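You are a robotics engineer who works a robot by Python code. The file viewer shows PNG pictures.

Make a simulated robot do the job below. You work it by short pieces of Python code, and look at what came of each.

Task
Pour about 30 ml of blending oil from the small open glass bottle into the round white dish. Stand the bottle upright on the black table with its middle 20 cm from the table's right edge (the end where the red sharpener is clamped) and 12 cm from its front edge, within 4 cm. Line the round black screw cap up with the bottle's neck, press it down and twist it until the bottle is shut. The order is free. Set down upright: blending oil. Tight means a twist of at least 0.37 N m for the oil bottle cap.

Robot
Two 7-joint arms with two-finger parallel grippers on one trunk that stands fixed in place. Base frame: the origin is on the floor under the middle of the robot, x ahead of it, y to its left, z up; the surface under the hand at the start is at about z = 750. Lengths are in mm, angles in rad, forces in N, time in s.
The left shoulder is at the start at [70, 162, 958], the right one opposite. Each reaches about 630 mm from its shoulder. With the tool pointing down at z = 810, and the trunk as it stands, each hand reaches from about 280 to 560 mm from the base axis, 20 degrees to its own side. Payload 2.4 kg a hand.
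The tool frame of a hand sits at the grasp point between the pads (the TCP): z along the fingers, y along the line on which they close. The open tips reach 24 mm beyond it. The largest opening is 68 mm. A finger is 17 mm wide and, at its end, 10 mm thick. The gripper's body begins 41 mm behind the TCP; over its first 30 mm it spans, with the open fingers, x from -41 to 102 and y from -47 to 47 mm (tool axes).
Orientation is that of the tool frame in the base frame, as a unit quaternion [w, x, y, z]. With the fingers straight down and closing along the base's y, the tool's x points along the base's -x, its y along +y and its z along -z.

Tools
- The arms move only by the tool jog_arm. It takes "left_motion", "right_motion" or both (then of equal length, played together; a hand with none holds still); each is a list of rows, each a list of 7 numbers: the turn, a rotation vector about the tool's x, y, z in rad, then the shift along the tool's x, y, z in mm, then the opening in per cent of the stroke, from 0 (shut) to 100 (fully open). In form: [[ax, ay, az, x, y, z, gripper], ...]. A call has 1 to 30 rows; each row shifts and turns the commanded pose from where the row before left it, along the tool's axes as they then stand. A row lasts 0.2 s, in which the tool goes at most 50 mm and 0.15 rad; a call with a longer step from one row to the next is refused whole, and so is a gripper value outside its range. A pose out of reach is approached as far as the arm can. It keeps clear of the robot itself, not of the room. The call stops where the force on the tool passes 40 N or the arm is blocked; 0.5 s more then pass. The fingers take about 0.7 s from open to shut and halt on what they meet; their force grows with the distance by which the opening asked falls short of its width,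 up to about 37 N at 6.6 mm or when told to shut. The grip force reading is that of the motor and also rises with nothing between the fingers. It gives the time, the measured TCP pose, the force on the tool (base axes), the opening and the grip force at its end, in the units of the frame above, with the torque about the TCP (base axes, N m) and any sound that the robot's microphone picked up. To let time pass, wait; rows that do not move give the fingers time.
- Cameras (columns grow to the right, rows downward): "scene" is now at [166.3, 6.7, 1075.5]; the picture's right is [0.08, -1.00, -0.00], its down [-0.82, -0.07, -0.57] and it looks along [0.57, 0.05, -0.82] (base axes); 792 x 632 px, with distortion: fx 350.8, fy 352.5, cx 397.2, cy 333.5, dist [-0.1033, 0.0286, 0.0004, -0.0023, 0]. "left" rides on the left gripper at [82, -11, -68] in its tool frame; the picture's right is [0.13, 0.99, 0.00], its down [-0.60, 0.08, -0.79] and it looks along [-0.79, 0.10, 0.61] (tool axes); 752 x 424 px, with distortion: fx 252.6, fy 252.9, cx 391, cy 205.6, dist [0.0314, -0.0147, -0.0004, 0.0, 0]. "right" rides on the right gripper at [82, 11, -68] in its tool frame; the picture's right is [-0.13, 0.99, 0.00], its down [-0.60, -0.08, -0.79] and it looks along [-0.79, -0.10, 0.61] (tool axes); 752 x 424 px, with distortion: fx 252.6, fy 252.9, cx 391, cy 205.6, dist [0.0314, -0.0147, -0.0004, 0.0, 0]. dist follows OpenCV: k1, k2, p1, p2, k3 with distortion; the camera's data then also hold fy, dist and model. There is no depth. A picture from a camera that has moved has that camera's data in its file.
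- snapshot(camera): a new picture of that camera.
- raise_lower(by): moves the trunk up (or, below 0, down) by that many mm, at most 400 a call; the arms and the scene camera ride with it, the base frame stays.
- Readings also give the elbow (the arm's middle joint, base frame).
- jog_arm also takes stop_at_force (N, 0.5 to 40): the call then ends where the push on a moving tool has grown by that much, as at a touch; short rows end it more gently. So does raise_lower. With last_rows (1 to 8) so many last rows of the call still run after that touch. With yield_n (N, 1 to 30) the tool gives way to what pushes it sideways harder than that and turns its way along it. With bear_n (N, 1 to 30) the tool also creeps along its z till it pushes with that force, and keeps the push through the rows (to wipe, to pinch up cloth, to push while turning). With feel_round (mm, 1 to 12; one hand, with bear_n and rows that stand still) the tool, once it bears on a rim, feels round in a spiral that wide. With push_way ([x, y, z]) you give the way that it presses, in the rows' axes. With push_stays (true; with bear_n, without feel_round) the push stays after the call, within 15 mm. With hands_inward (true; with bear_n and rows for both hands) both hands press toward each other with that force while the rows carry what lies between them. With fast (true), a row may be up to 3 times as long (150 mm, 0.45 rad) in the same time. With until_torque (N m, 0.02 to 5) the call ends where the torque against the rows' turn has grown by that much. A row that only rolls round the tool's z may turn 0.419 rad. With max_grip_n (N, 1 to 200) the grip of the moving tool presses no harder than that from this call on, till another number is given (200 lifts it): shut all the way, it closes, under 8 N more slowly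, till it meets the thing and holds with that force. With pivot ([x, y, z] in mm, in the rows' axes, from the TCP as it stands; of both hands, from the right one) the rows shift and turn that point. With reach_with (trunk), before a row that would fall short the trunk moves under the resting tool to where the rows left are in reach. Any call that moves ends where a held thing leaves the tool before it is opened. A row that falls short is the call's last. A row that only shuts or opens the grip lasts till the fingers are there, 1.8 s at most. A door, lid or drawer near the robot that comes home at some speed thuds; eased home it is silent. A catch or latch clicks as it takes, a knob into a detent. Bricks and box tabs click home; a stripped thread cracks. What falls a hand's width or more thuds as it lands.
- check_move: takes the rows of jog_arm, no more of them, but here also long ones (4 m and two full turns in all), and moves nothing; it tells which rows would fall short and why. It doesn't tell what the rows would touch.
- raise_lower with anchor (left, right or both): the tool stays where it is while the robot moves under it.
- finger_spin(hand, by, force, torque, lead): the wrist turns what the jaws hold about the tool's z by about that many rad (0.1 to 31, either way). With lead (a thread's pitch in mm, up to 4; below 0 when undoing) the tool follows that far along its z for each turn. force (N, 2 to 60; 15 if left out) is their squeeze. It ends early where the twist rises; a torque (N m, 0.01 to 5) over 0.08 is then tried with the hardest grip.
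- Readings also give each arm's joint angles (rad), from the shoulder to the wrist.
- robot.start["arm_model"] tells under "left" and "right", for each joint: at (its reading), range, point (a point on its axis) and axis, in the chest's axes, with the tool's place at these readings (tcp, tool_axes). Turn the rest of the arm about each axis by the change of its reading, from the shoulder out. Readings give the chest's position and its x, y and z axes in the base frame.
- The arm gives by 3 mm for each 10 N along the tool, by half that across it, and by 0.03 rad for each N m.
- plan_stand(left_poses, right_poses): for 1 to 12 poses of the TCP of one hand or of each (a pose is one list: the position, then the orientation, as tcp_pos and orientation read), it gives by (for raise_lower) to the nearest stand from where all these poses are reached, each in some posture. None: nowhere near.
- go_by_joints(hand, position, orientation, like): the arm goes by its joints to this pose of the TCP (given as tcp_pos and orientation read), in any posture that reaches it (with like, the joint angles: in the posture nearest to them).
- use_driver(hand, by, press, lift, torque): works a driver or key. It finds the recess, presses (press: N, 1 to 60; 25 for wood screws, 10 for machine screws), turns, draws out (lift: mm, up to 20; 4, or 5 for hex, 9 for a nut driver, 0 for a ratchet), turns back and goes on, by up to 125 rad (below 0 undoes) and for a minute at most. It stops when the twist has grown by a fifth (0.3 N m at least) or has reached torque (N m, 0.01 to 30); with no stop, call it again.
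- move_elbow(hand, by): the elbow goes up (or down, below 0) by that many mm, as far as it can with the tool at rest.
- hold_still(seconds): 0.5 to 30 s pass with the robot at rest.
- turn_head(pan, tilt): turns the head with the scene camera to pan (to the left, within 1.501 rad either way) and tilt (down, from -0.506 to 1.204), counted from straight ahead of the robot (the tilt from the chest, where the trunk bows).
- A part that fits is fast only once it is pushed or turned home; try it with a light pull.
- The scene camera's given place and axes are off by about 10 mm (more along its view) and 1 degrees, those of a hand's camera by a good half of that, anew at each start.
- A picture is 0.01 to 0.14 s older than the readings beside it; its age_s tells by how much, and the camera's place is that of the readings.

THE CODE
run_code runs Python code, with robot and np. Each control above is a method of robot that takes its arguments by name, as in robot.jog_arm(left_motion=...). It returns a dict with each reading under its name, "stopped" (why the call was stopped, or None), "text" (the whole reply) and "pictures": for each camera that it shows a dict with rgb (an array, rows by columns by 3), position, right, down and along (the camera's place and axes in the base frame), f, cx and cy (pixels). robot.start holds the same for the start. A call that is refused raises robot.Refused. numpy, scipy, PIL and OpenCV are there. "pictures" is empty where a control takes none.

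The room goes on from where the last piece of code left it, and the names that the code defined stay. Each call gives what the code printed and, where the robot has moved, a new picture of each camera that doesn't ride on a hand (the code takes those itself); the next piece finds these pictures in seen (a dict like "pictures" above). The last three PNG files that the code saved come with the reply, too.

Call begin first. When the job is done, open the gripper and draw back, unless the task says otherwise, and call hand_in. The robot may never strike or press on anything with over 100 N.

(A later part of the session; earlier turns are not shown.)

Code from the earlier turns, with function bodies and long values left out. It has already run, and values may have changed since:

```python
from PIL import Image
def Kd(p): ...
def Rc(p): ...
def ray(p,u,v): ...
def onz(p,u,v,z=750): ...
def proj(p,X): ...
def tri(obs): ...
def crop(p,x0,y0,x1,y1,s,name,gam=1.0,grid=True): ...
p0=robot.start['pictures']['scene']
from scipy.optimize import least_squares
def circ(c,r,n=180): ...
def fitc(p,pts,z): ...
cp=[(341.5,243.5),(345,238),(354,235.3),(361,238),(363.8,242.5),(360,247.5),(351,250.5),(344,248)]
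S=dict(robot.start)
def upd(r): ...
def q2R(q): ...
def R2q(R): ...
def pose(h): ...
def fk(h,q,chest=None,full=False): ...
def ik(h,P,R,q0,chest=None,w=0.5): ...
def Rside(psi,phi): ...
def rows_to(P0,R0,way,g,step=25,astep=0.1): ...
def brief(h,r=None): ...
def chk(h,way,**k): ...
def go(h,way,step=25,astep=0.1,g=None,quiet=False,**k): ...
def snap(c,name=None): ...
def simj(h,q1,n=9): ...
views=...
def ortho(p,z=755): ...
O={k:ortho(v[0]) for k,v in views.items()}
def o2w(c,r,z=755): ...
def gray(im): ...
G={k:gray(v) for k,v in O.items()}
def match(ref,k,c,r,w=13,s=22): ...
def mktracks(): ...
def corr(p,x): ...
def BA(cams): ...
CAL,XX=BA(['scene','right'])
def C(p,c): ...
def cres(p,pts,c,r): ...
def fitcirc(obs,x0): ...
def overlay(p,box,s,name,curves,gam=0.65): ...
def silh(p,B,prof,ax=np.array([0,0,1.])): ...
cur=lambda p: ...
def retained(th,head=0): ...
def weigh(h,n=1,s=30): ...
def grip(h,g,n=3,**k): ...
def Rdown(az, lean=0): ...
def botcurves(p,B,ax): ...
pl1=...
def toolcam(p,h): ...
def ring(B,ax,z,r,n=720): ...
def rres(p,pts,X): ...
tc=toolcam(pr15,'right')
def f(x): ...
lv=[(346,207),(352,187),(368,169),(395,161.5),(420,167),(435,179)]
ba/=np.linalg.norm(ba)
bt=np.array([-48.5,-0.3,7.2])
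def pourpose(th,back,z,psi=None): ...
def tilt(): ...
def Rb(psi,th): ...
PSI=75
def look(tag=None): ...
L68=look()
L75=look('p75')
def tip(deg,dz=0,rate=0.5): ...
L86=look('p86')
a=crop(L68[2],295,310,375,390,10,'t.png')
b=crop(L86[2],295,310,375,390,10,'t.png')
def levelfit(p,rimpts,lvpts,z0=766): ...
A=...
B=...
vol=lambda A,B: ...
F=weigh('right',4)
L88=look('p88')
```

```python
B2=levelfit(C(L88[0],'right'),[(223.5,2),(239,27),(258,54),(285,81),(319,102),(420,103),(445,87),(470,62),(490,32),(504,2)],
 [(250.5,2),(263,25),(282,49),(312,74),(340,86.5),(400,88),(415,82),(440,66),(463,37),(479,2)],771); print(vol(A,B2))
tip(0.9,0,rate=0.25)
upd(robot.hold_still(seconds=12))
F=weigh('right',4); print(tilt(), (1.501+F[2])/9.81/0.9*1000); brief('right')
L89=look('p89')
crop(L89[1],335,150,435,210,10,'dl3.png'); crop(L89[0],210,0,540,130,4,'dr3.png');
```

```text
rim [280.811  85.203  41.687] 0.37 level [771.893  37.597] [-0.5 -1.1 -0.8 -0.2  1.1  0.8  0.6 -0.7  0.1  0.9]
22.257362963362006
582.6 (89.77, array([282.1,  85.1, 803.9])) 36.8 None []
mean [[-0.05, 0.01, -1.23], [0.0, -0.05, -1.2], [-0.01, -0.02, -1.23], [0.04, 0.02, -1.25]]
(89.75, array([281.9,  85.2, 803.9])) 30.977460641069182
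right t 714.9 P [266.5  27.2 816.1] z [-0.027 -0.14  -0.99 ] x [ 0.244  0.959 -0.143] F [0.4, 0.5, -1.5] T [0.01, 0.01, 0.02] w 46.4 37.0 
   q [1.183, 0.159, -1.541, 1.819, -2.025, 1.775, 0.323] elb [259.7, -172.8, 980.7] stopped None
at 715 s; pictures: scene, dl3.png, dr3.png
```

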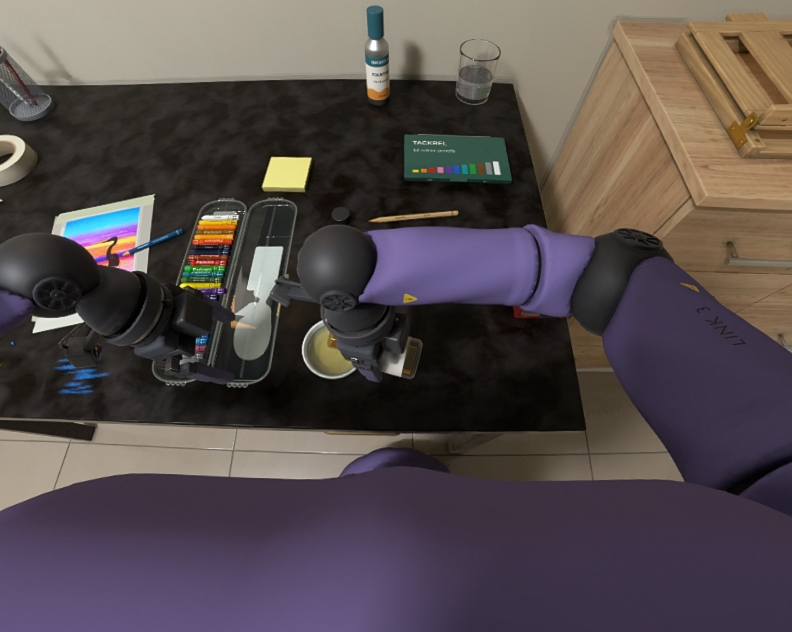

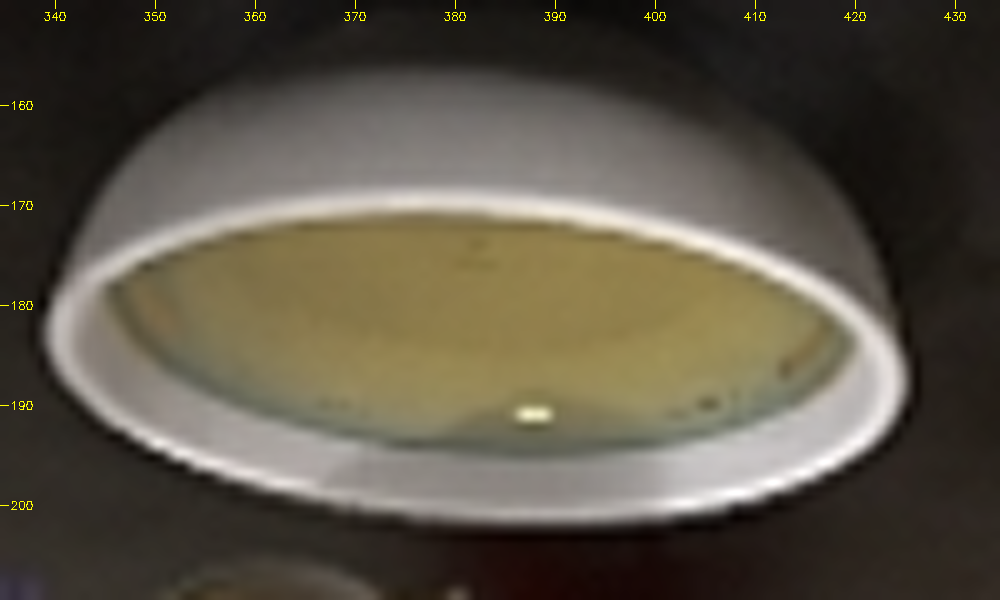

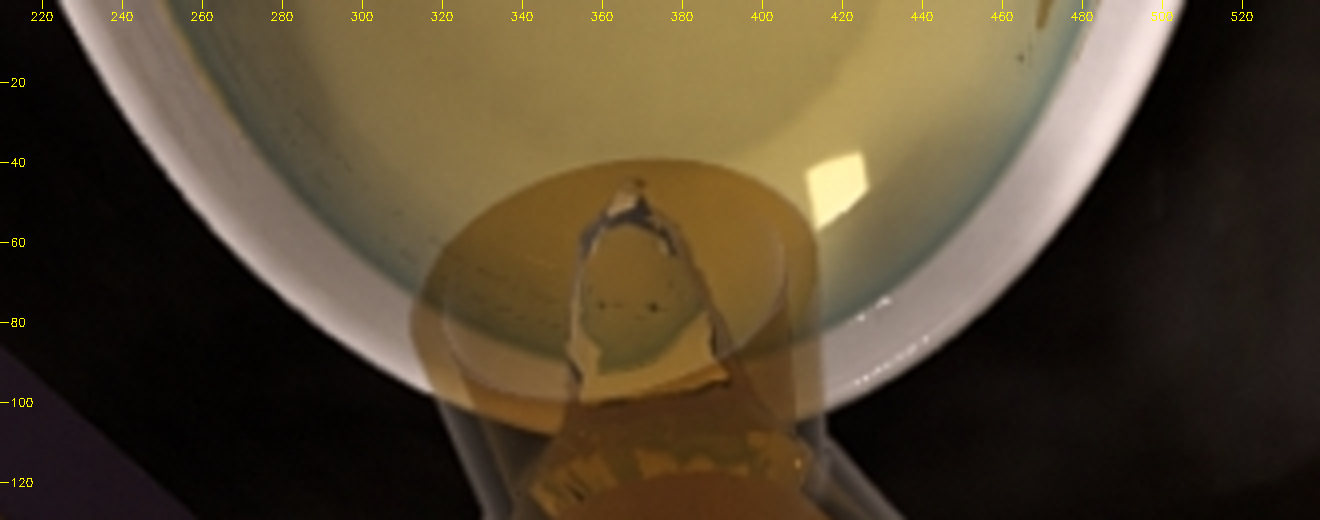

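```python
tip(-12,8,rate=1.0)
upd(robot.hold_still(seconds=2))
go('right',[pourpose(68,4,826),pourpose(52,15,857)],step=6,astep=0.03); print(tilt())
go('right',[(np.array([298,-2,840.]),Rb(PSI,30)),(np.array([300,-30,845.]),Rb(60,8)),(np.array([296,-50,840.]),Rb(50,0))],step=8,astep=0.035); print(tilt())
upd(robot.hold_still(seconds=2))
pr17=snap('right'); crop(pr17,290,20,480,290,4,'a.png',0.65);
```

```text
717.8 (77.79, array([279.5,  85. , 811.5])) 37.1 None []
right t 723.7 P [263.   19.  830.7] z [ 0.133  0.471 -0.872] x [0.222 0.843 0.489] F [-0.8, -0.9, -0.4] T [0.01, 0.02, 0.01] w 46.4 36.3 
   q [1.007, 0.623, -1.445, 2.253, -2.313, 1.19, 0.267] elb [210.6, -280.7, 963.9] stopped None
    ["right joints allow a turn about the tool's z of: [3.665, -4.538]"]
(52.25, array([277.6,  72.1, 857.5]))
right t 731.0 P [296.2 -50.2 839.9] z [ 0.638  0.756 -0.149] x [0.089 0.12  0.989] F [-0.3, 1.1, -1.9] T [0.02, 0.0, 0.0] w 46.4 37.2 
   q [-0.042, 0.859, -0.691, 2.133, -2.613, -0.012, -0.03] elb [42.4, -333.5, 924.8] stopped None
    ["right joints allow a turn about the tool's z of: [6.283, -3.142]"]
(0.17, array([304.3, -40.5, 899.8]))
at 733 s; pictures: scene, a.png
```

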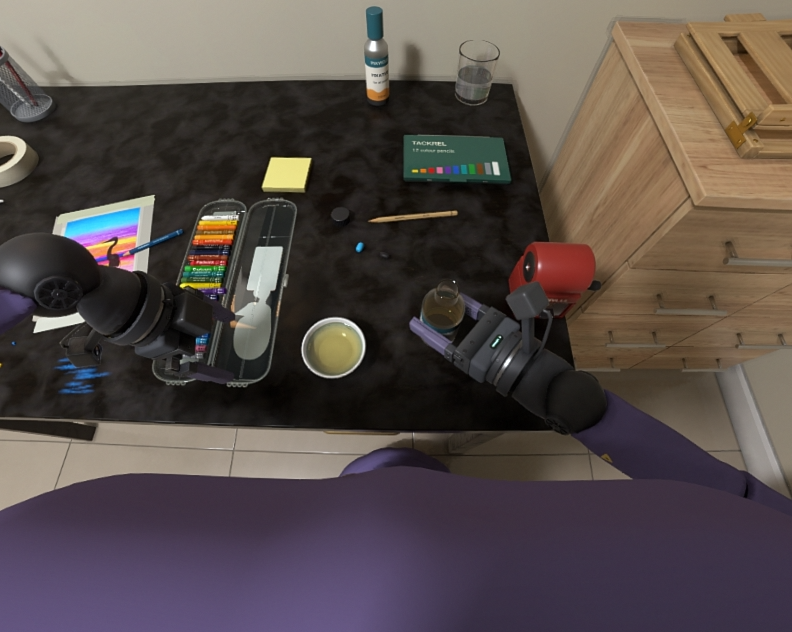

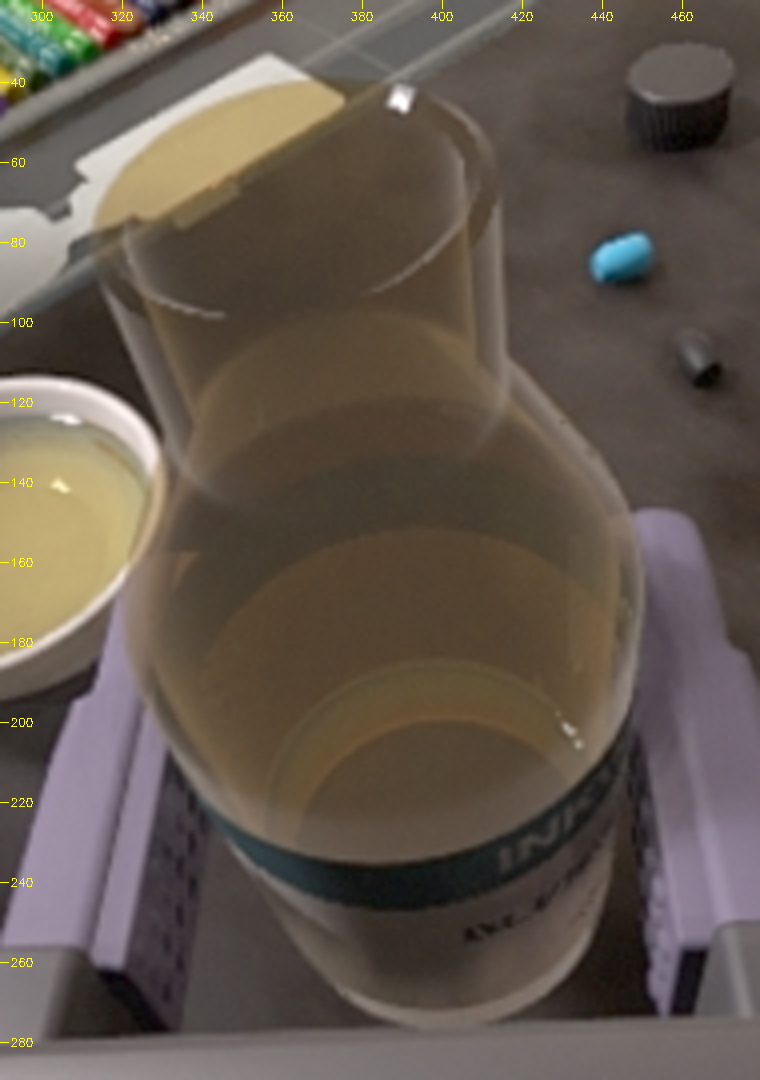

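```python
lv2=[(356.5,220),(362,204.5),(378,189.5),(399,184.3),(418,188),(431,198)]
z1=least_squares(lambda z:rres(tc,lv,ring(bt,ba,z[0],21.2)),[47],diff_step=1e-3); z2=least_squares(lambda z:rres(tc,lv2,ring(bt,ba,z[0],21.2)),[27],diff_step=1e-3)
print(z1.x,z2.x,z2.fun.round(1),(z1.x-z2.x)*np.pi*21.2**2/1e3)
F=weigh('right',3); print((1.501+F[2])/9.81/0.9*1000)
r=upd(robot.move_elbow(hand='right',by=-45)); brief('right',r); print(tilt())
```

```text
[48.926] [29.256] [ 0.7  0.8  0.2 -0.  -0.7 -0.9] [27.774]
mean [[-0.04, -0.03, -1.18], [0.0, 0.03, -1.21], [-0.03, 0.03, -1.16]]
35.97991467512363
right t 823.5 P [296.2 -50.2 839.9] z [ 0.638  0.756 -0.149] x [0.089 0.12  0.989] F [0.1, 0.6, -1.5] T [-0.01, 0.0, -0.02] w 46.4 36.8 
   q [-0.042, 0.86, -0.691, 2.133, -2.613, -0.012, -0.03] elb [40.6, -330.9, 924.5] stopped None
    ['right hand out of reach, approached as far as the arm can: row 1']
(0.17, array([304.3, -40.5, 899.8]))
at 824 s; pictures: scene
```

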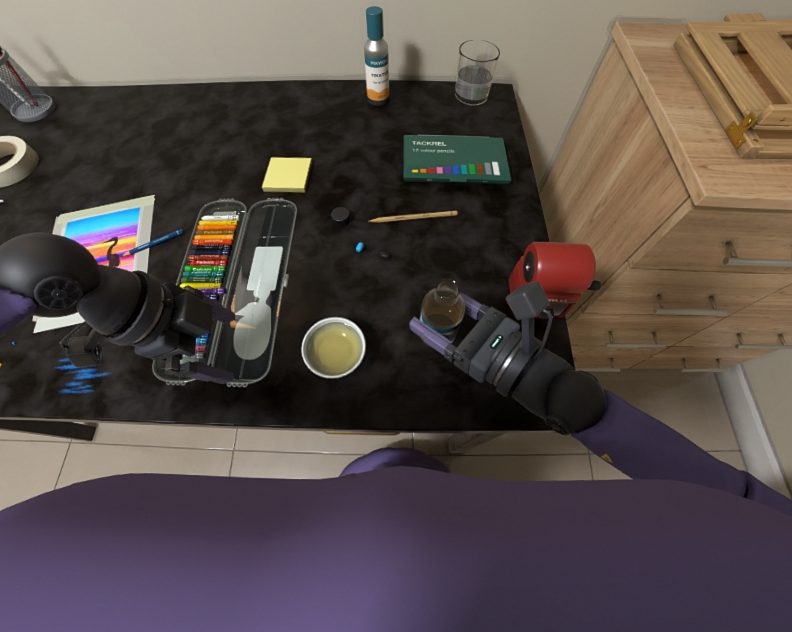

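```python
go('left',[([300,215,930],Rdown(110,10)),([400,190,980],Rdown(170))],step=25)
pl4=snap('left','b.png')
R=Rb(50,0); TGT=np.array([298,-47.5,750.])
go('right',[(TGT+[0,0,8]-R@bt,R)],step=5,astep=0.03); print(tilt())
P,R=pose('right'); print('base',P+R@bt)
```

```text
left t 827.7 P [398.9 192.2 979.7] z [ 0.004  0.002 -1.   ] x [-0.985  0.173 -0.004] F [-0.3, 0.1, -0.1] T [0.01, -0.01, 0.0] w 68.1 0.0 
   q [1.981, 0.853, -1.761, 1.634, 1.763, -1.59, 0.59] elb [218.4, 326.0, 1136.3] stopped None
    ["left joints allow a turn about the tool's z of: [3.491, -2.443]"]
right t 829.5 P [299.1 -47.9 806.7] z [ 0.636  0.757 -0.147] x [0.088 0.119 0.989] F [0.5, 0.4, -2.5] T [-0.02, 0.0, -0.03] w 46.4 36.4 
   q [0.045, 0.834, -0.848, 1.972, -2.436, -0.15, -0.232] elb [54.5, -321.5, 916.9] stopped None
    ["right joints allow a turn about the tool's z of: [3.665, -3.142]"]
(0.07, array([307.2, -38.3, 866.7]))
base [299.193 -48.015 757.668]
at 829 s; pictures: scene, b.png
```

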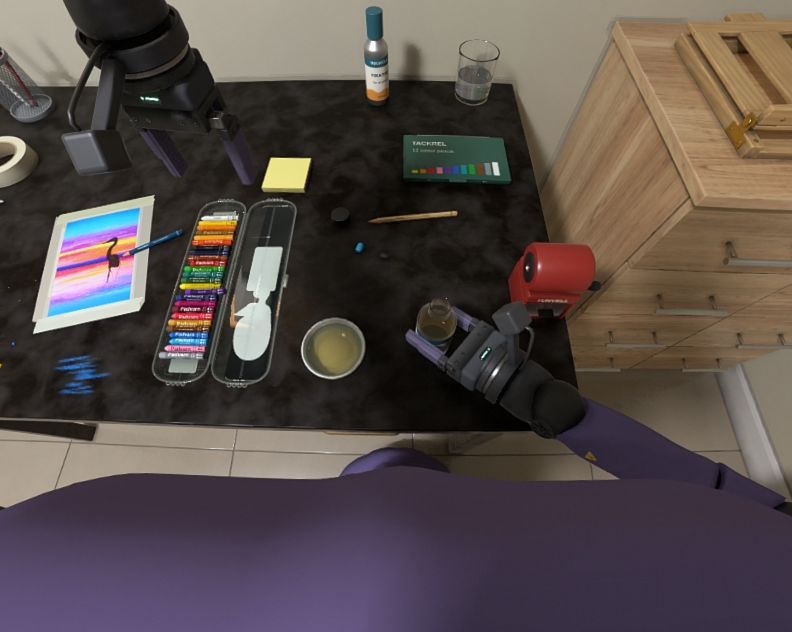

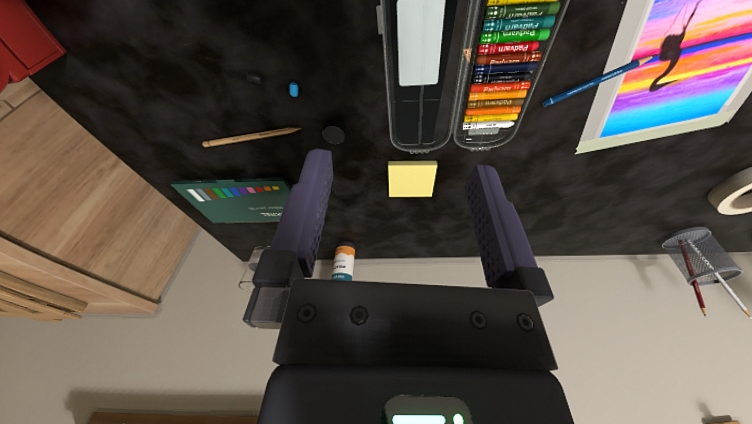

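```python
P,R=pose('right')
go('right',[(P+[0,0,-11],R)],step=1,stop_at_force=2.5)
P,R=pose('right'); print('base',P+R@bt)
if S['stopped']:
    grip('right',100)
    pr18=snap('right','a.png')
    P,R=pose('right'); d=np.array([np.cos(np.radians(50)),np.sin(np.radians(50)),0])
    chk('right',[(P-65*d+[0,0,5],R)])
```

```text
right t 831.8 P [295.5 -47.2 799.5] z [ 0.634  0.76  -0.144] x [0.089 0.113 0.99 ] F [0.0, 0.9, -0.5] T [0.0, -0.01, -0.01] w 46.4 36.9 
   q [0.058, 0.834, -0.88, 1.943, -2.44, -0.185, -0.227] elb [56.6, -327.9, 916.1] stopped stopped in row 9 (right hand): the force on the tool changed by as much as was asked; the commanded pose now lies on the row's line, as far along as the tool got
    ["right joints allow a turn about the tool's z of: [3.665, -3.142]", "stopped in row 9 (right hand): the force on the tool changed by as much as was asked; the commanded pose now lies on the row's line, as far along as the tool got"]
base [295.529 -47.028 750.468]
right t 833.0 P [295.5 -47.1 799.7] z [ 0.636  0.758 -0.145] x [0.09  0.114 0.989] F [-0.9, -0.4, 0.1] T [0.0, -0.01, 0.0] w 67.8 0.0 
   q [0.058, 0.834, -0.878, 1.944, -2.438, -0.182, -0.227] elb [56.6, -327.9, 916.1] stopped None
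    ["right joints allow a turn about the tool's z of: [3.665, -3.142]"]
3 every row is in reach
at 833 s; pictures: scene, a.png
```

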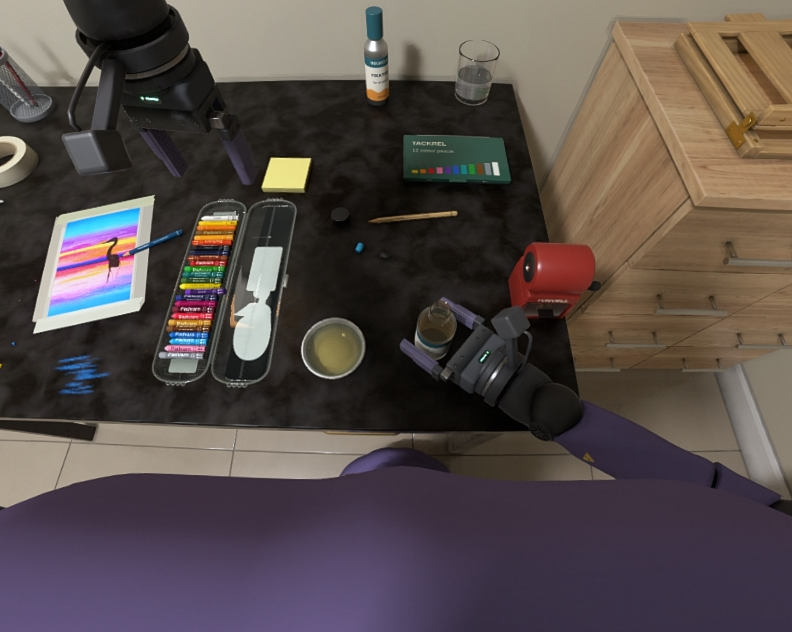

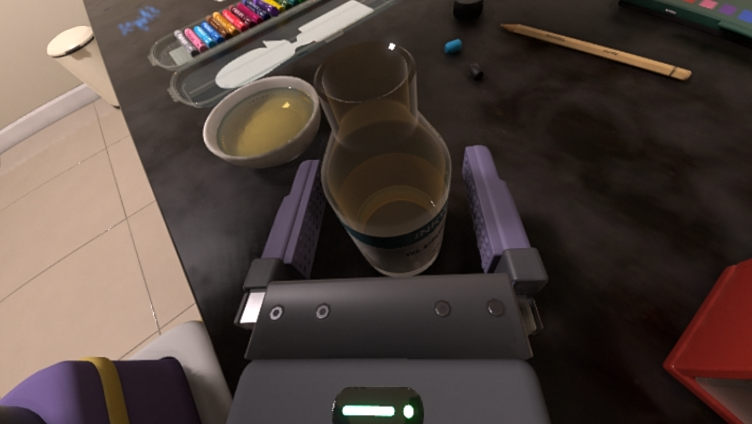

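```python
go('right',[(P-65*d+[0,0,5],R)],step=8)
pr19=snap('right','a.png')
for az in(180,150,210):
    print(az,robot.plan_stand(left_poses=[[519.6,100.8,772]+R2q(Rdown(az)),[519.6,100.8,810]+R2q(Rdown(az))])['text'])
chk('right',[([235,-250,860],Rside(55,10))])
```

```text
right t 835.3 P [256.8 -98.5 806.1] z [ 0.636  0.758 -0.145] x [0.09  0.114 0.989] F [-0.1, 0.3, -0.8] T [-0.03, -0.01, -0.02] w 67.8 0.1 
   q [-0.105, 1.08, -0.859, 2.028, -2.412, -0.398, -0.216] elb [34.6, -365.9, 964.3] stopped None
    ["right joints allow a turn about the tool's z of: [3.491, -3.142]"]
180 by: None
150 by: None
210 by: None
7 every row is in reach
at 835 s; pictures: scene, a.png
```

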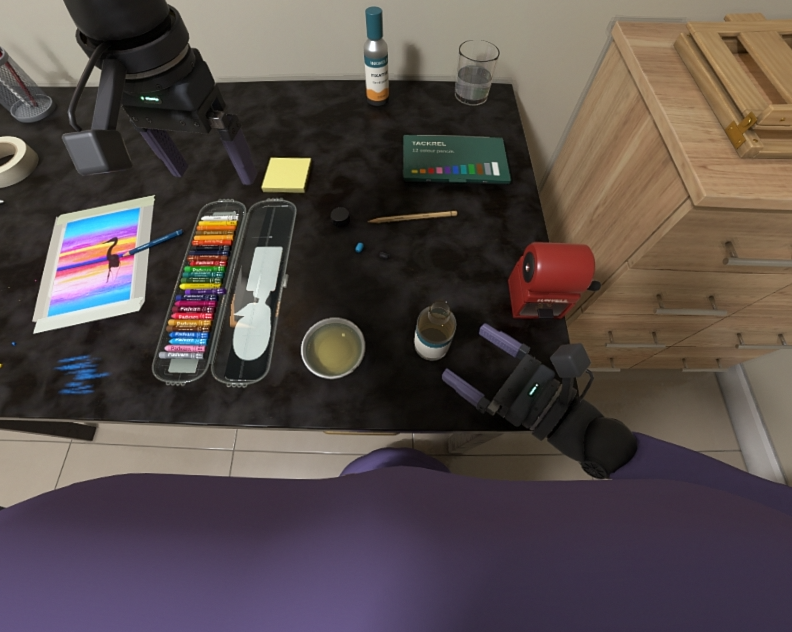

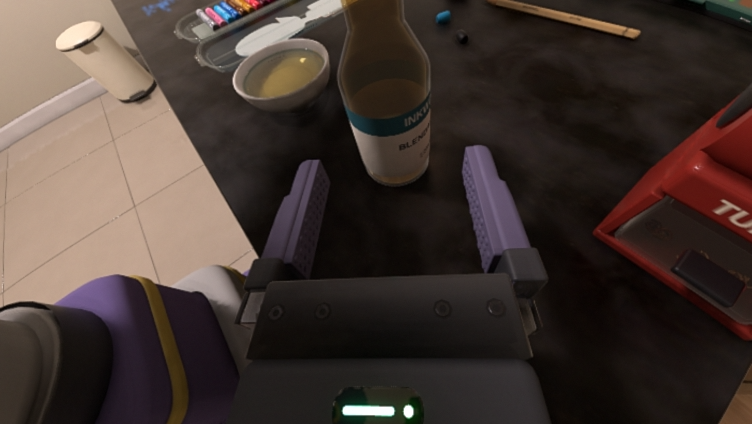

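```python
for lean in(0,3,6,10,15,20,25,30,35):
    R_=Rdown(180,lean)
    print(lean,R_[:,2],[robot.plan_stand(left_poses=[[float(x) for x in np.array([519.6,100.8,z])-14*R_[:,2]]+R2q(R_)])['text'] for z in(758,800)])
for x in(380,420,450,480,500):
    print(x,robot.plan_stand(left_poses=[[x,100.8,772]+R2q(Rdown(180))])['text'])
print(S['trunk travel left (down, up)'])
```

```text
0 [-0.  0. -1.] ['by: -300.0', 'by: None']
3 [ 0.052 -0.    -0.999] ['by: -200.0', 'by: -200.0']
6 [ 0.105 -0.    -0.995] ['by: -200.0', 'by: -200.0']
10 [ 0.174 -0.    -0.985] ['by: -200.0', 'by: -200.0']
15 [ 0.259 -0.    -0.966] ['by: -200.0', 'by: -200.0']
20 [ 0.342 -0.    -0.94 ] ['by: -200.0', 'by: -200.0']
25 [ 0.423 -0.    -0.906] ['by: -200.0', 'by: -200.0']
30 [ 0.5   -0.    -0.866] ['by: -200.0', 'by: -100.0']
35 [ 0.574 -0.    -0.819] ['by: -100.0', 'by: -100.0']
380 by: 0.0
420 by: -100.0
450 by: -200.0
480 by: -200.0
500 by: -200.0
[-309.0, 541.0]
at 835 s; pictures: scene
```

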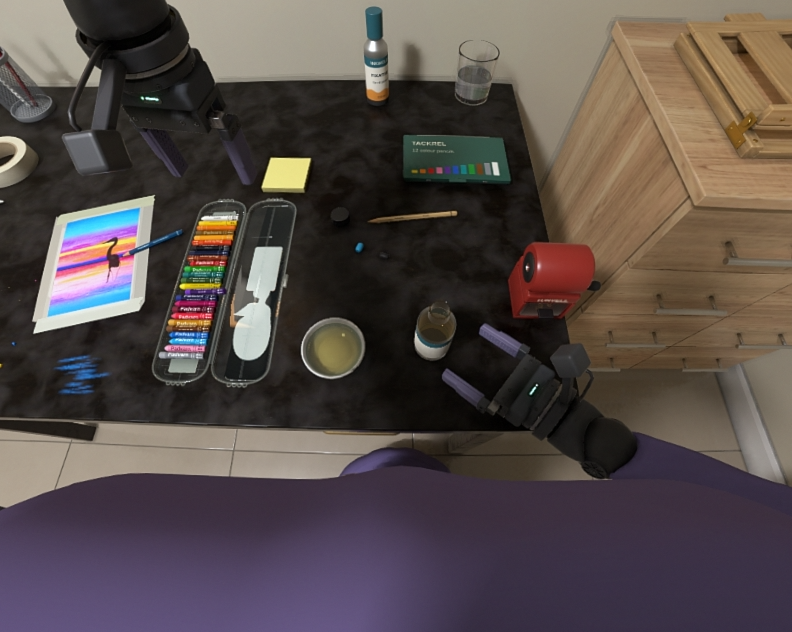

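```python
def chestat(z):
    x=np.interp(z,[862,962.2,1048.5,1061.9,1092.2,1189.5],[80,56.4,39,38.8,31.6,20.7]); s=np.interp(z,[862,962.2,1061.9,1189.5],[.29,.2114,.1364,.06]); c=np.sqrt(1-s*s)
    return np.array([x,0,z]),np.array([[c,0,-s],[0,1,0],[s,0,c]]).T
q0=np.array(S['left_joint angles'])
for cz in(1093,1040,1000,962,930):
    out=[]
    for lean in(0,5,10,15,20,30,40):
        R_=Rdown(180,lean); q,e=ik('left',np.array([519.6,100.8,758])-16*R_[:,2],R_,q0,chestat(cz),w=0.1); out.append((lean,round(float(e),1),round(float(q[3]),2)))
    print(cz,out)
print(S['chest position'],S['chest axes'])
```

```text
1093 [(0, 30.3, 0.23), (5, 18.9, 0.23), (10, 7.7, 0.23), (15, 0.0, 0.48), (20, 0.0, 0.76), (30, 0.0, 1.04), (40, 0.0, 1.19)]
1040 [(0, 12.6, 0.23), (5, 0.7, 0.23), (10, 0.0, 0.72), (15, 0.0, 0.93), (20, 0.0, 1.08), (30, 0.0, 1.3), (40, 0.0, 1.44)]
1000 [(0, 1.4, 0.23), (5, 0.0, 0.72), (10, 0.0, 0.94), (15, 0.0, 1.1), (20, 0.0, 1.24), (30, 0.0, 1.44), (40, 0.0, 1.59)]
962 [(0, 0.0, 0.62), (5, 0.0, 0.88), (10, 0.0, 1.07), (15, 0.0, 1.21), (20, 0.0, 1.34), (30, 0.0, 1.54), (40, 0.0, 1.7)]
930 [(0, 0.0, 0.76), (5, 0.0, 0.98), (10, 0.0, 1.14), (15, 0.0, 1.28), (20, 0.0, 1.41), (30, 0.0, 1.61), (40, 0.0, 1.77)]
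[31.3, 1.2, 1095.5] [[0.9936, 0.0, -0.1129], [0.0, 1.0, 0.0001], [0.1129, -0.0001, 0.9936]]
at 835 s; pictures: none, as the robot has not moved
```

```python
go('right',[([235,-250,860],Rside(55,10))],step=15)
go('left',[([420,150,1000],Rdown(180))],step=20)
pl5=snap('left')
r=upd(robot.raise_lower(by=-140,anchor='right')); brief('right',r); brief('left'); print(S['chest position'])
pl6=snap('left','b.png')
chk('left',[([519.6,100.8,820],Rdown(180)),([519.6,100.8,775],Rdown(180))],step=15)
```

```text
right t 838.8 P [ 233.4 -248.6  857.8] z [ 0.563  0.808 -0.173] x [0.1   0.141 0.985] F [0.0, 1.0, -0.1] T [-0.03, 0.01, 0.04] w 67.8 0.0 
   q [-0.164, 1.689, -0.951, 1.88, -2.484, -1.04, 0.159] elb [62.1, -400.4, 1096.9] stopped None
    ["right joints allow a turn about the tool's z of: [3.142, -3.142]"]
left t 840.4 P [ 421.5  150.3 1000.5] z [-0.004 -0.002 -1.   ] x [-1.     0.006  0.004] F [-0.4, 0.0, -0.1] T [0.01, -0.01, -0.01] w 68.1 0.0 
   q [1.981, 0.665, -1.731, 1.463, 1.805, -1.62, 0.78] elb [241.8, 289.2, 1151.1] stopped None
    ["left joints allow a turn about the tool's z of: [3.665, -2.269]"]
right t 843.1 P [ 234.2 -247.7  859.3] z [ 0.566  0.807 -0.171] x [0.099 0.14  0.985] F [0.6, 0.2, -0.3] T [0.0, 0.0, 0.02] w 67.8 0.0 
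   q [0.049, 2.389, -1.21, 2.3, -2.293, -1.388, 0.113] elb [105.9, -344.4, 1106.8] stopped None
left t 843.1 P [420.9 150.1 860.9] z [-0.004 -0.    -1.   ] x [-1.    -0.006  0.004] F [-0.1, -0.2, 0.1] T [0.01, 0.02, 0.0] w 68.1 0.0 
   q [1.656, 0.681, -1.07, 1.635, 1.492, -1.993, 0.915] elb [273.0, 293.0, 939.6] stopped None
[57.8, -0.0, 955.2]
11 every row is in reach
at 843 s; pictures: scene, b.png
```

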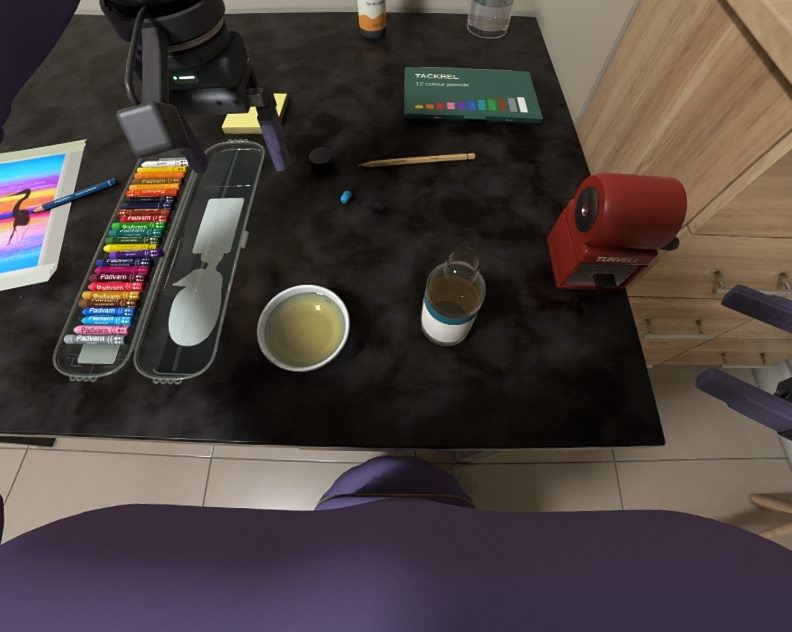

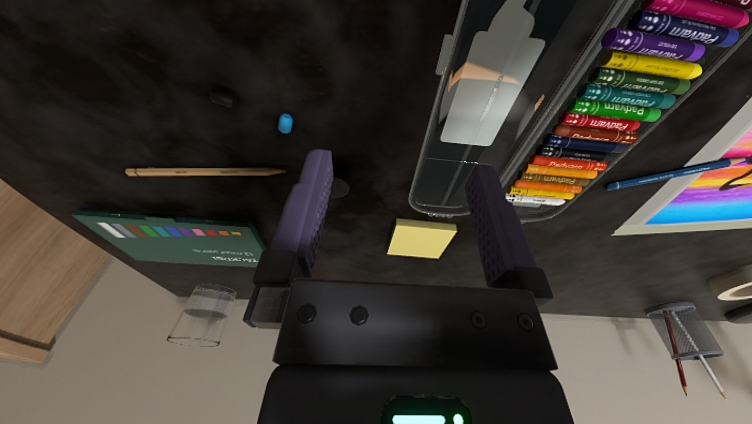

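```python
p4=seen['scene']
go('left',[([480,100,840],Rdown(180))],step=15); pl7=snap('left')
go('left',[([519,100.8,812],Rdown(180))],step=10); pl8=snap('left','a.png')
for k,p in dict(pl1=pl1,pl4=pl4,pl5=pl5,pl6=pl6,pl7=pl7,pl8=pl8).items(): views[k]=(p,'left')
views['p4']=(p4,'scene')
for k in views:
    if k not in G: O[k]=ortho(views[k][0]); G[k]=gray(O[k])
tracks=mktracks(); print({k:sum(k in t for _,t in tracks) for k in views})
CAL2,XX=BA(['scene','right','left']); print(CAL2,np.sort(XX[:,2])[:12])
CAL['left']=CAL2['left']
crop(pl8,340,70,460,190,8,'b.png',0.5);
```

```text
left t 844.8 P [479.4  99.3 839.2] z [ 0.002  0.004 -1.   ] x [-1.     0.008 -0.002] F [0.4, -0.3, -0.7] T [-0.03, 0.0, -0.02] w 68.1 0.2 
   q [1.799, 0.405, -1.333, 1.194, 1.484, -1.798, 0.773] elb [305.5, 232.8, 956.0] stopped None
    ["left joints allow a turn about the tool's z of: [3.665, -2.269]"]
left t 846.9 P [519.8 100.6 811.1] z [ 0.    -0.006 -1.   ] x [-1.  0. -0.] F [-0.7, -0.3, 0.2] T [0.04, 0.0, 0.02] w 68.1 0.1 
   q [1.78, 0.223, -1.36, 0.757, 1.417, -1.702, 0.524] elb [311.5, 191.2, 956.5] stopped None
    ["left joints allow a turn about the tool's z of: [3.491, -2.443]"]
{'p0': 86, 'p1': 87, 'p2': 87, 'p3': 85, 'pR': 19, 'pL': 83, 'pr1': 21, 'pr2': 35, 'pr3': 37, 'pr4': 78, 'pr5': 38, 'pr6': 30, 'pl1': 33, 'pl4': 53, 'pl5': 55, 'pl6': 56, 'pl7': 33, 'pl8': 26, 'p4': 83}
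med res 0.24944371942467566
{'scene': array([ -0.013,  -0.002,  -0.01 ,  -1.665,  -3.906, -12.847]), 'right': array([ 0.006, -0.002, -0.015, -0.183, -1.053, -3.912]), 'left': array([-0.002, -0.014,  0.005, -2.11 , -3.897, -8.   ])} [747.697 750.342 750.675 750.93  750.973 751.299 751.327 751.407 751.438
 751.548 751.74  751.862]
at 847 s; pictures: scene, a.png, b.png
```

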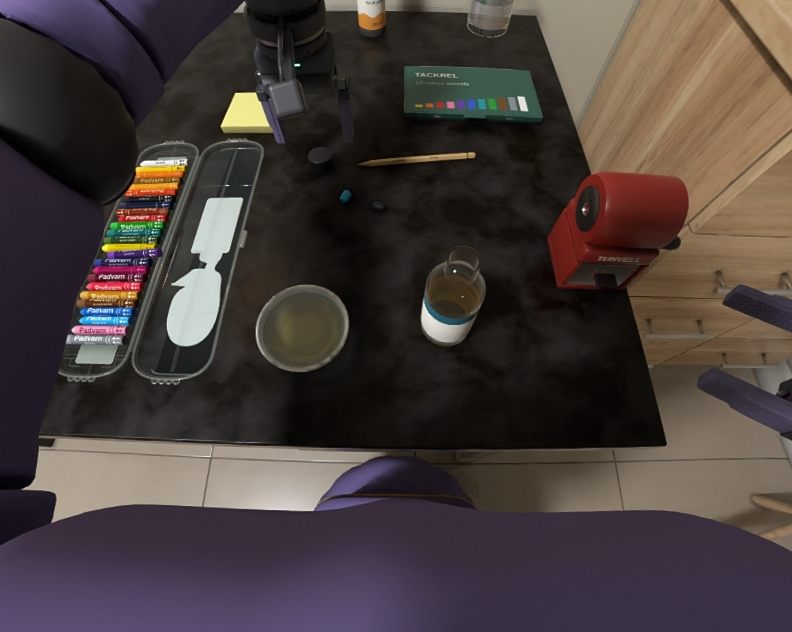

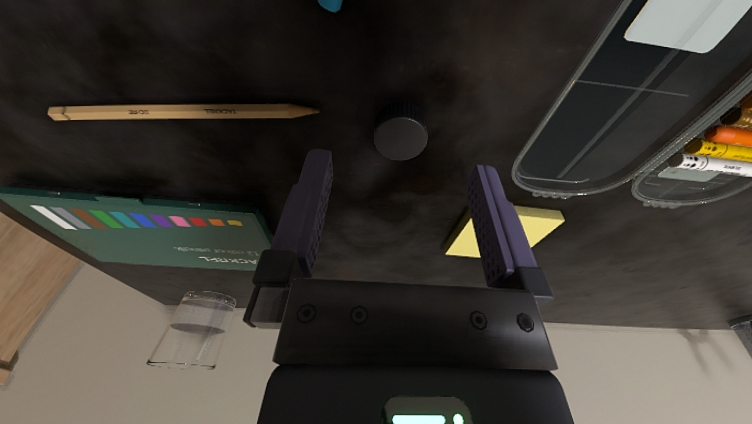

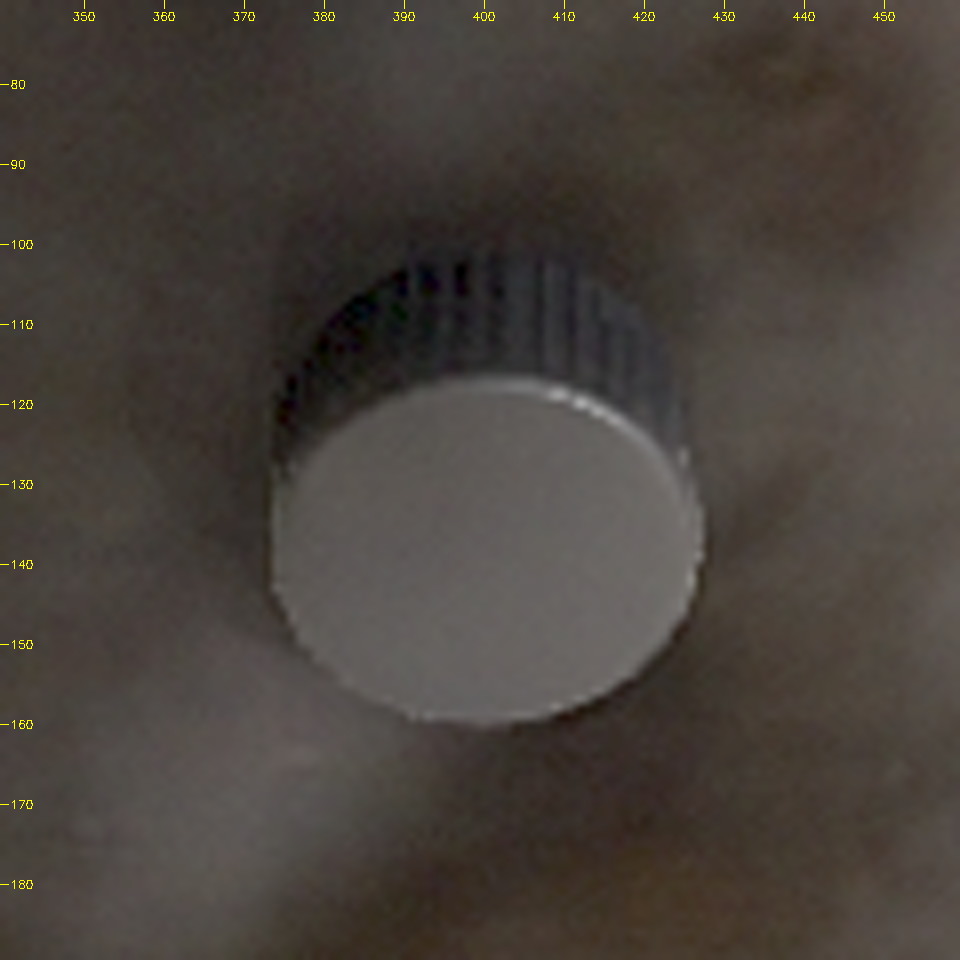

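```python
c8=C(pl8,'left')
top=[(373.3,138),(377,127),(387,119),(401,116),(415,119.5),(425,128),(427.7,137),(423,149),(412,157.5),(399,160.3),(385,156.5),(376,148)]
bo=[(375,119),(381,109),(390,102.5),(401,100.3),(412,102.5),(421,110)]
r=least_squares(lambda q:np.r_[cres(c8,top,q[:3],q[3]),cres(c8,bo,np.r_[q[:2],750.3],q[3])],[519,100,765,14.8],diff_step=1e-5); print(r.x,r.fun.round(1))
CAP=r.x
print(fitcirc([(c8,top),(corr(p0,CAL2['scene']),cp)],[519,100,765,14.8]))
tl=toolcam(pl8,'left'); print(tl['position'])
tips=np.array([[x,y,z] for x in(-8.5,8.5) for y in(-34,34) for z in np.arange(24,-20,-4)],float)
overlay(tl,(270,130,540,290),5,'a.png',[(tips,(255,0,0))],0.6);
```

```text
[518.817  99.617 764.612  15.018] [-0.1 -0.2 -0.   0.1  0.3 -0.3 -0.4  0.4  0.2 -0.2 -0.  -0.  -0.1  0.5
  0.  -0.2 -0.3  0.2]
(array([515.502,  99.099, 768.89 ,  14.488]), np.float64(0.5))
[ 90.169 -15.938 -68.492]
at 847 s; pictures: a.png
```

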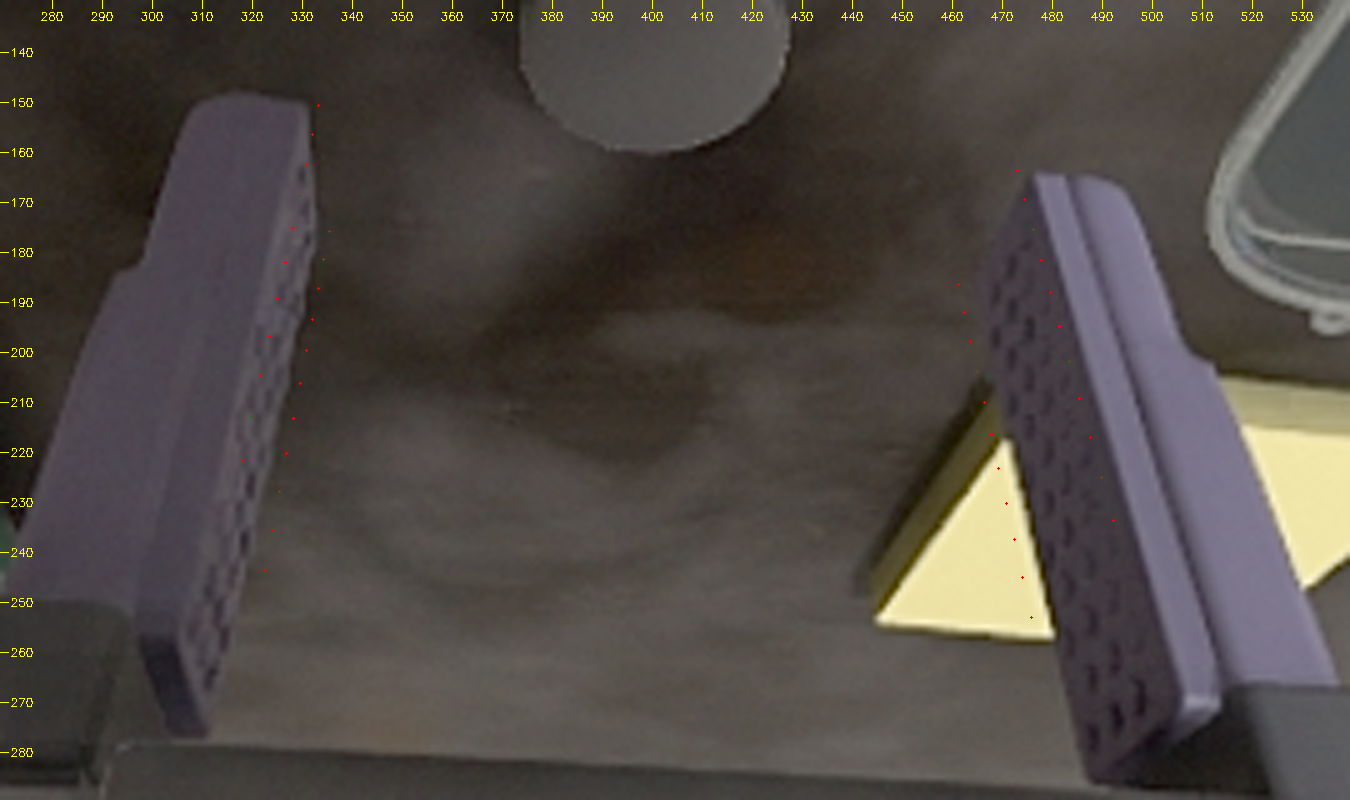

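```python
go('left',[([518.3,99.6,790],Rdown(180))],step=6,g=70)
go('left',[([518.3,99.6,777],Rdown(180))],step=3,stop_at_force=3)
pl9=snap('left'); crop(pl9,320,110,480,240,7,'a.png',0.5);
```

```text
left t 848.1 P [517.  100.  790.4] z [-0.002 -0.004 -1.   ] x [-1.     0.     0.002] F [0.1, 0.2, 0.1] T [-0.01, -0.02, -0.03] w 48.0 0.1 
   q [1.73, 0.243, -1.363, 0.798, 1.398, -1.665, 0.543] elb [312.3, 196.1, 942.4] stopped None
    ["left joints allow a turn about the tool's z of: [3.491, -2.443]"]
left t 849.5 P [518.6 101.1 777.7] z [ 0.006  0.006 -1.   ] x [-1.    -0.002 -0.006] F [0.5, -0.3, -0.7] T [-0.04, 0.05, 0.0] w 48.0 0.1 
   q [1.702, 0.236, -1.372, 0.796, 1.377, -1.635, 0.548] elb [309.6, 194.4, 936.8] stopped None
    ["left joints allow a turn about the tool's z of: [3.491, -2.443]"]
at 850 s; pictures: scene, a.png
```

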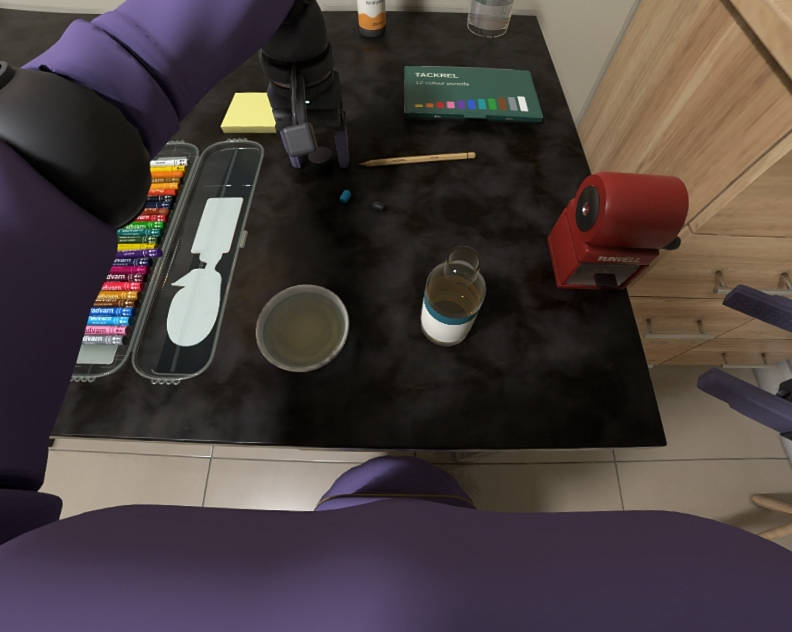

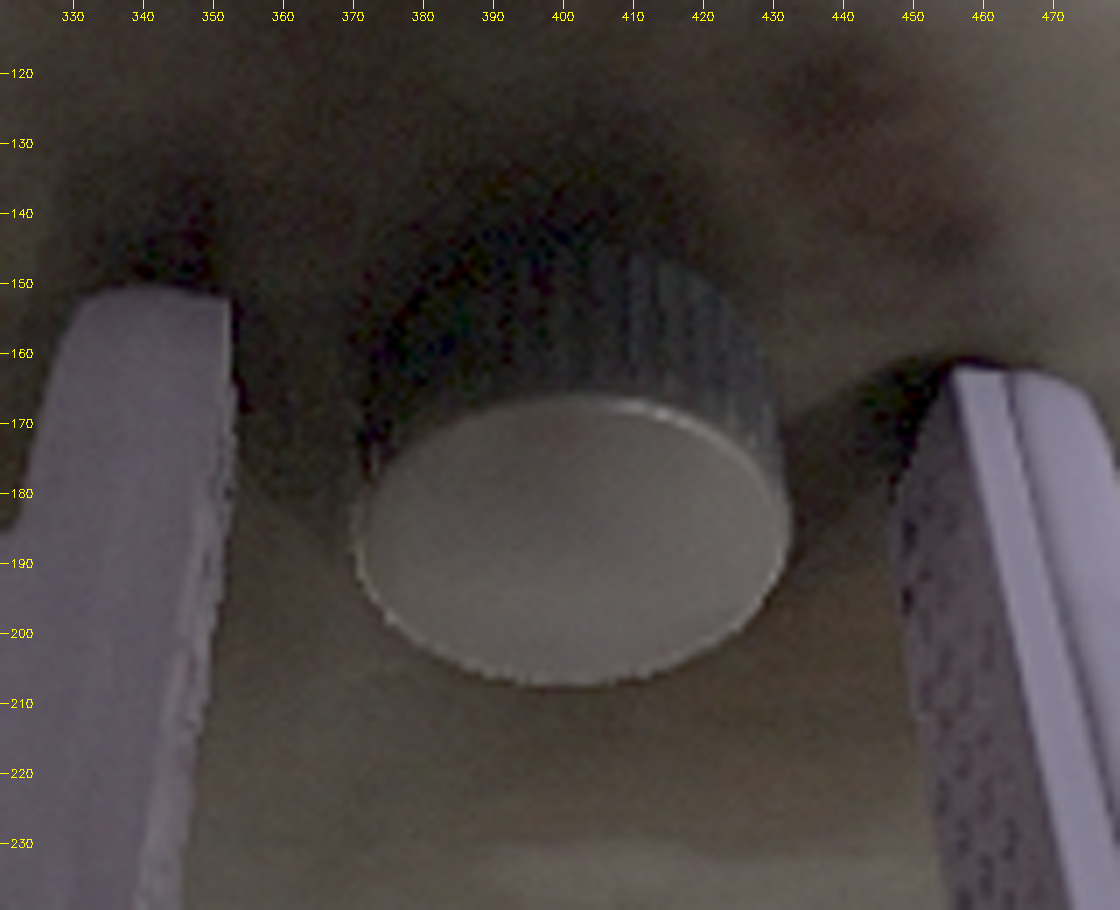

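```python
c9l=C(pl9,'left')
top9=[(369.5,187),(374,176),(385,168.5),(402,165.7),(418,169),(429,177),(432.8,185),(428,197),(416,204.5),(401,207.6),(385,204.5),(374,197)]
x,e=fitcirc([(c8,top),(c9l,top9)],[519,100,765,14.8]); print(x,e)
P,R=pose('left'); print('in tool',R.T@(x[:3]-P))
for z in(764,766,768): print(z,fitc(c9l,top9,z),fitc(c8,top,z))
crop(seen['scene'],285,120,360,180,12,'a.png',0.5);
```

```text
[517.54   99.655 766.225  14.912] 0.93
in tool [ 1.132 -1.511 11.459]
764 (array([520.063, 100.343,  15.42 ]), np.float64(0.30181463462096403)) (array([519.296,  99.655,  15.101]), np.float64(0.23308298613220302))
766 (array([517.786,  99.948,  15.042]), np.float64(0.2944187458883647)) (array([517.746,  99.403,  14.84 ]), np.float64(0.22905341601703988))
768 (array([515.509,  99.554,  14.664]), np.float64(0.28702285709451836)) (array([516.196,  99.151,  14.579]), np.float64(0.22502384581910917))
at 850 s; pictures: a.png
```

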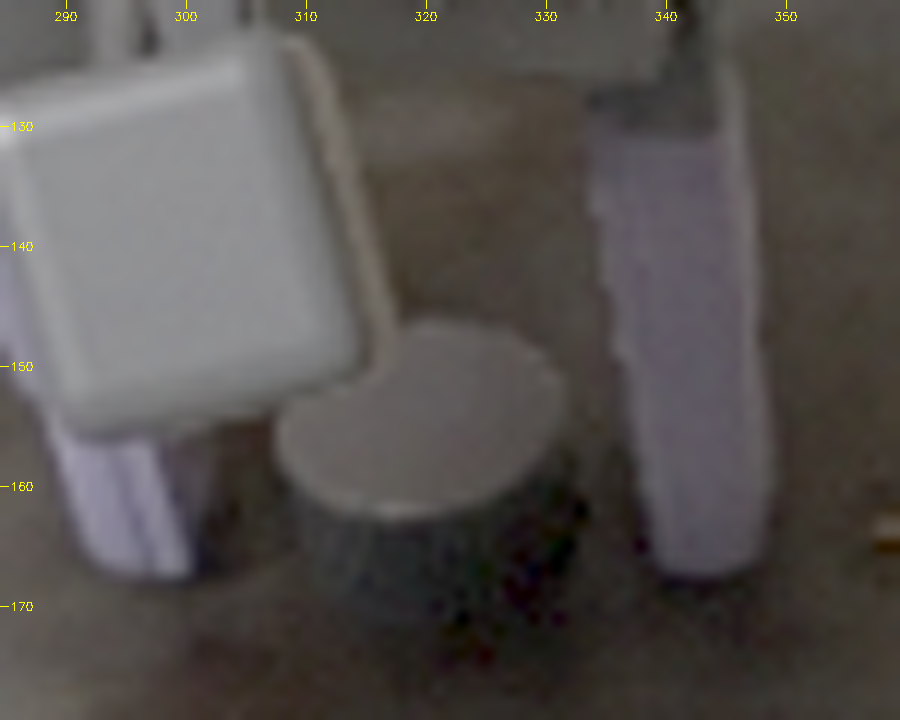

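```python
go('left',[([517.8,99.8,777],Rdown(90))],astep=0.1,stop_at_force=4)
grip('left',0,n=3)
Pa,Ra=pose('left'); pl10=snap('left'); crop(pl10,320,110,480,240,7,'a.png',0.5)
grip('left',70,n=2)
pl10b=snap('left')
go('left',[([Pa[0],99.8,776.5],Rdown(180))],astep=0.1,stop_at_force=4)
pl11=snap('left'); crop(pl11,320,110,480,240,7,'b.png',0.5);
```

```text
left t 853.1 P [518.1  98.8 777.8] z [-0.003  0.    -1.   ] x [0. 1. 0.] F [-0.5, 0.0, 1.2] T [0.0, 0.03, -0.02] w 48.0 0.0 
   q [1.702, 0.223, -1.391, 0.771, 1.4, -1.625, -1.035] elb [310.4, 189.0, 938.7] stopped None
    ["left joints allow a turn about the tool's z of: [1.92, -4.014]"]
left t 854.3 P [517.1  98.7 778.7] z [ 0.004  0.004 -1.   ] x [0.001 1.    0.004] F [0.0, 0.9, 2.7] T [0.0, -0.04, 0.0] w 28.4 37.2 
   q [1.702, 0.232, -1.393, 0.792, 1.396, -1.621, -1.025] elb [310.7, 191.3, 938.4] stopped None
    ["left joints allow a turn about the tool's z of: [1.92, -4.014]"]
left t 855.3 P [517.2  98.7 778.5] z [ 0.003  0.003 -1.   ] x [-0.     1.     0.003] F [-0.5, -0.4, -0.2] T [0.0, 0.02, -0.03] w 47.4 0.0 
   q [1.702, 0.23, -1.393, 0.789, 1.396, -1.623, -1.026] elb [310.7, 191.3, 938.4] stopped None
    ["left joints allow a turn about the tool's z of: [1.92, -4.014]"]
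left t 859.3 P [518.5  98.7 774.5] z [-0.008 -0.002 -1.   ] x [-1.     0.     0.008] F [-0.6, 0.1, -1.0] T [0.01, 0.01, 0.02] w 47.4 0.0 
   q [1.695, 0.218, -1.361, 0.756, 1.375, -1.637, 0.522] elb [310.2, 191.2, 931.7] stopped None
    ["left joints allow a turn about the tool's z of: [3.491, -2.443]"]
at 859 s; pictures: scene, a.png, b.png
```

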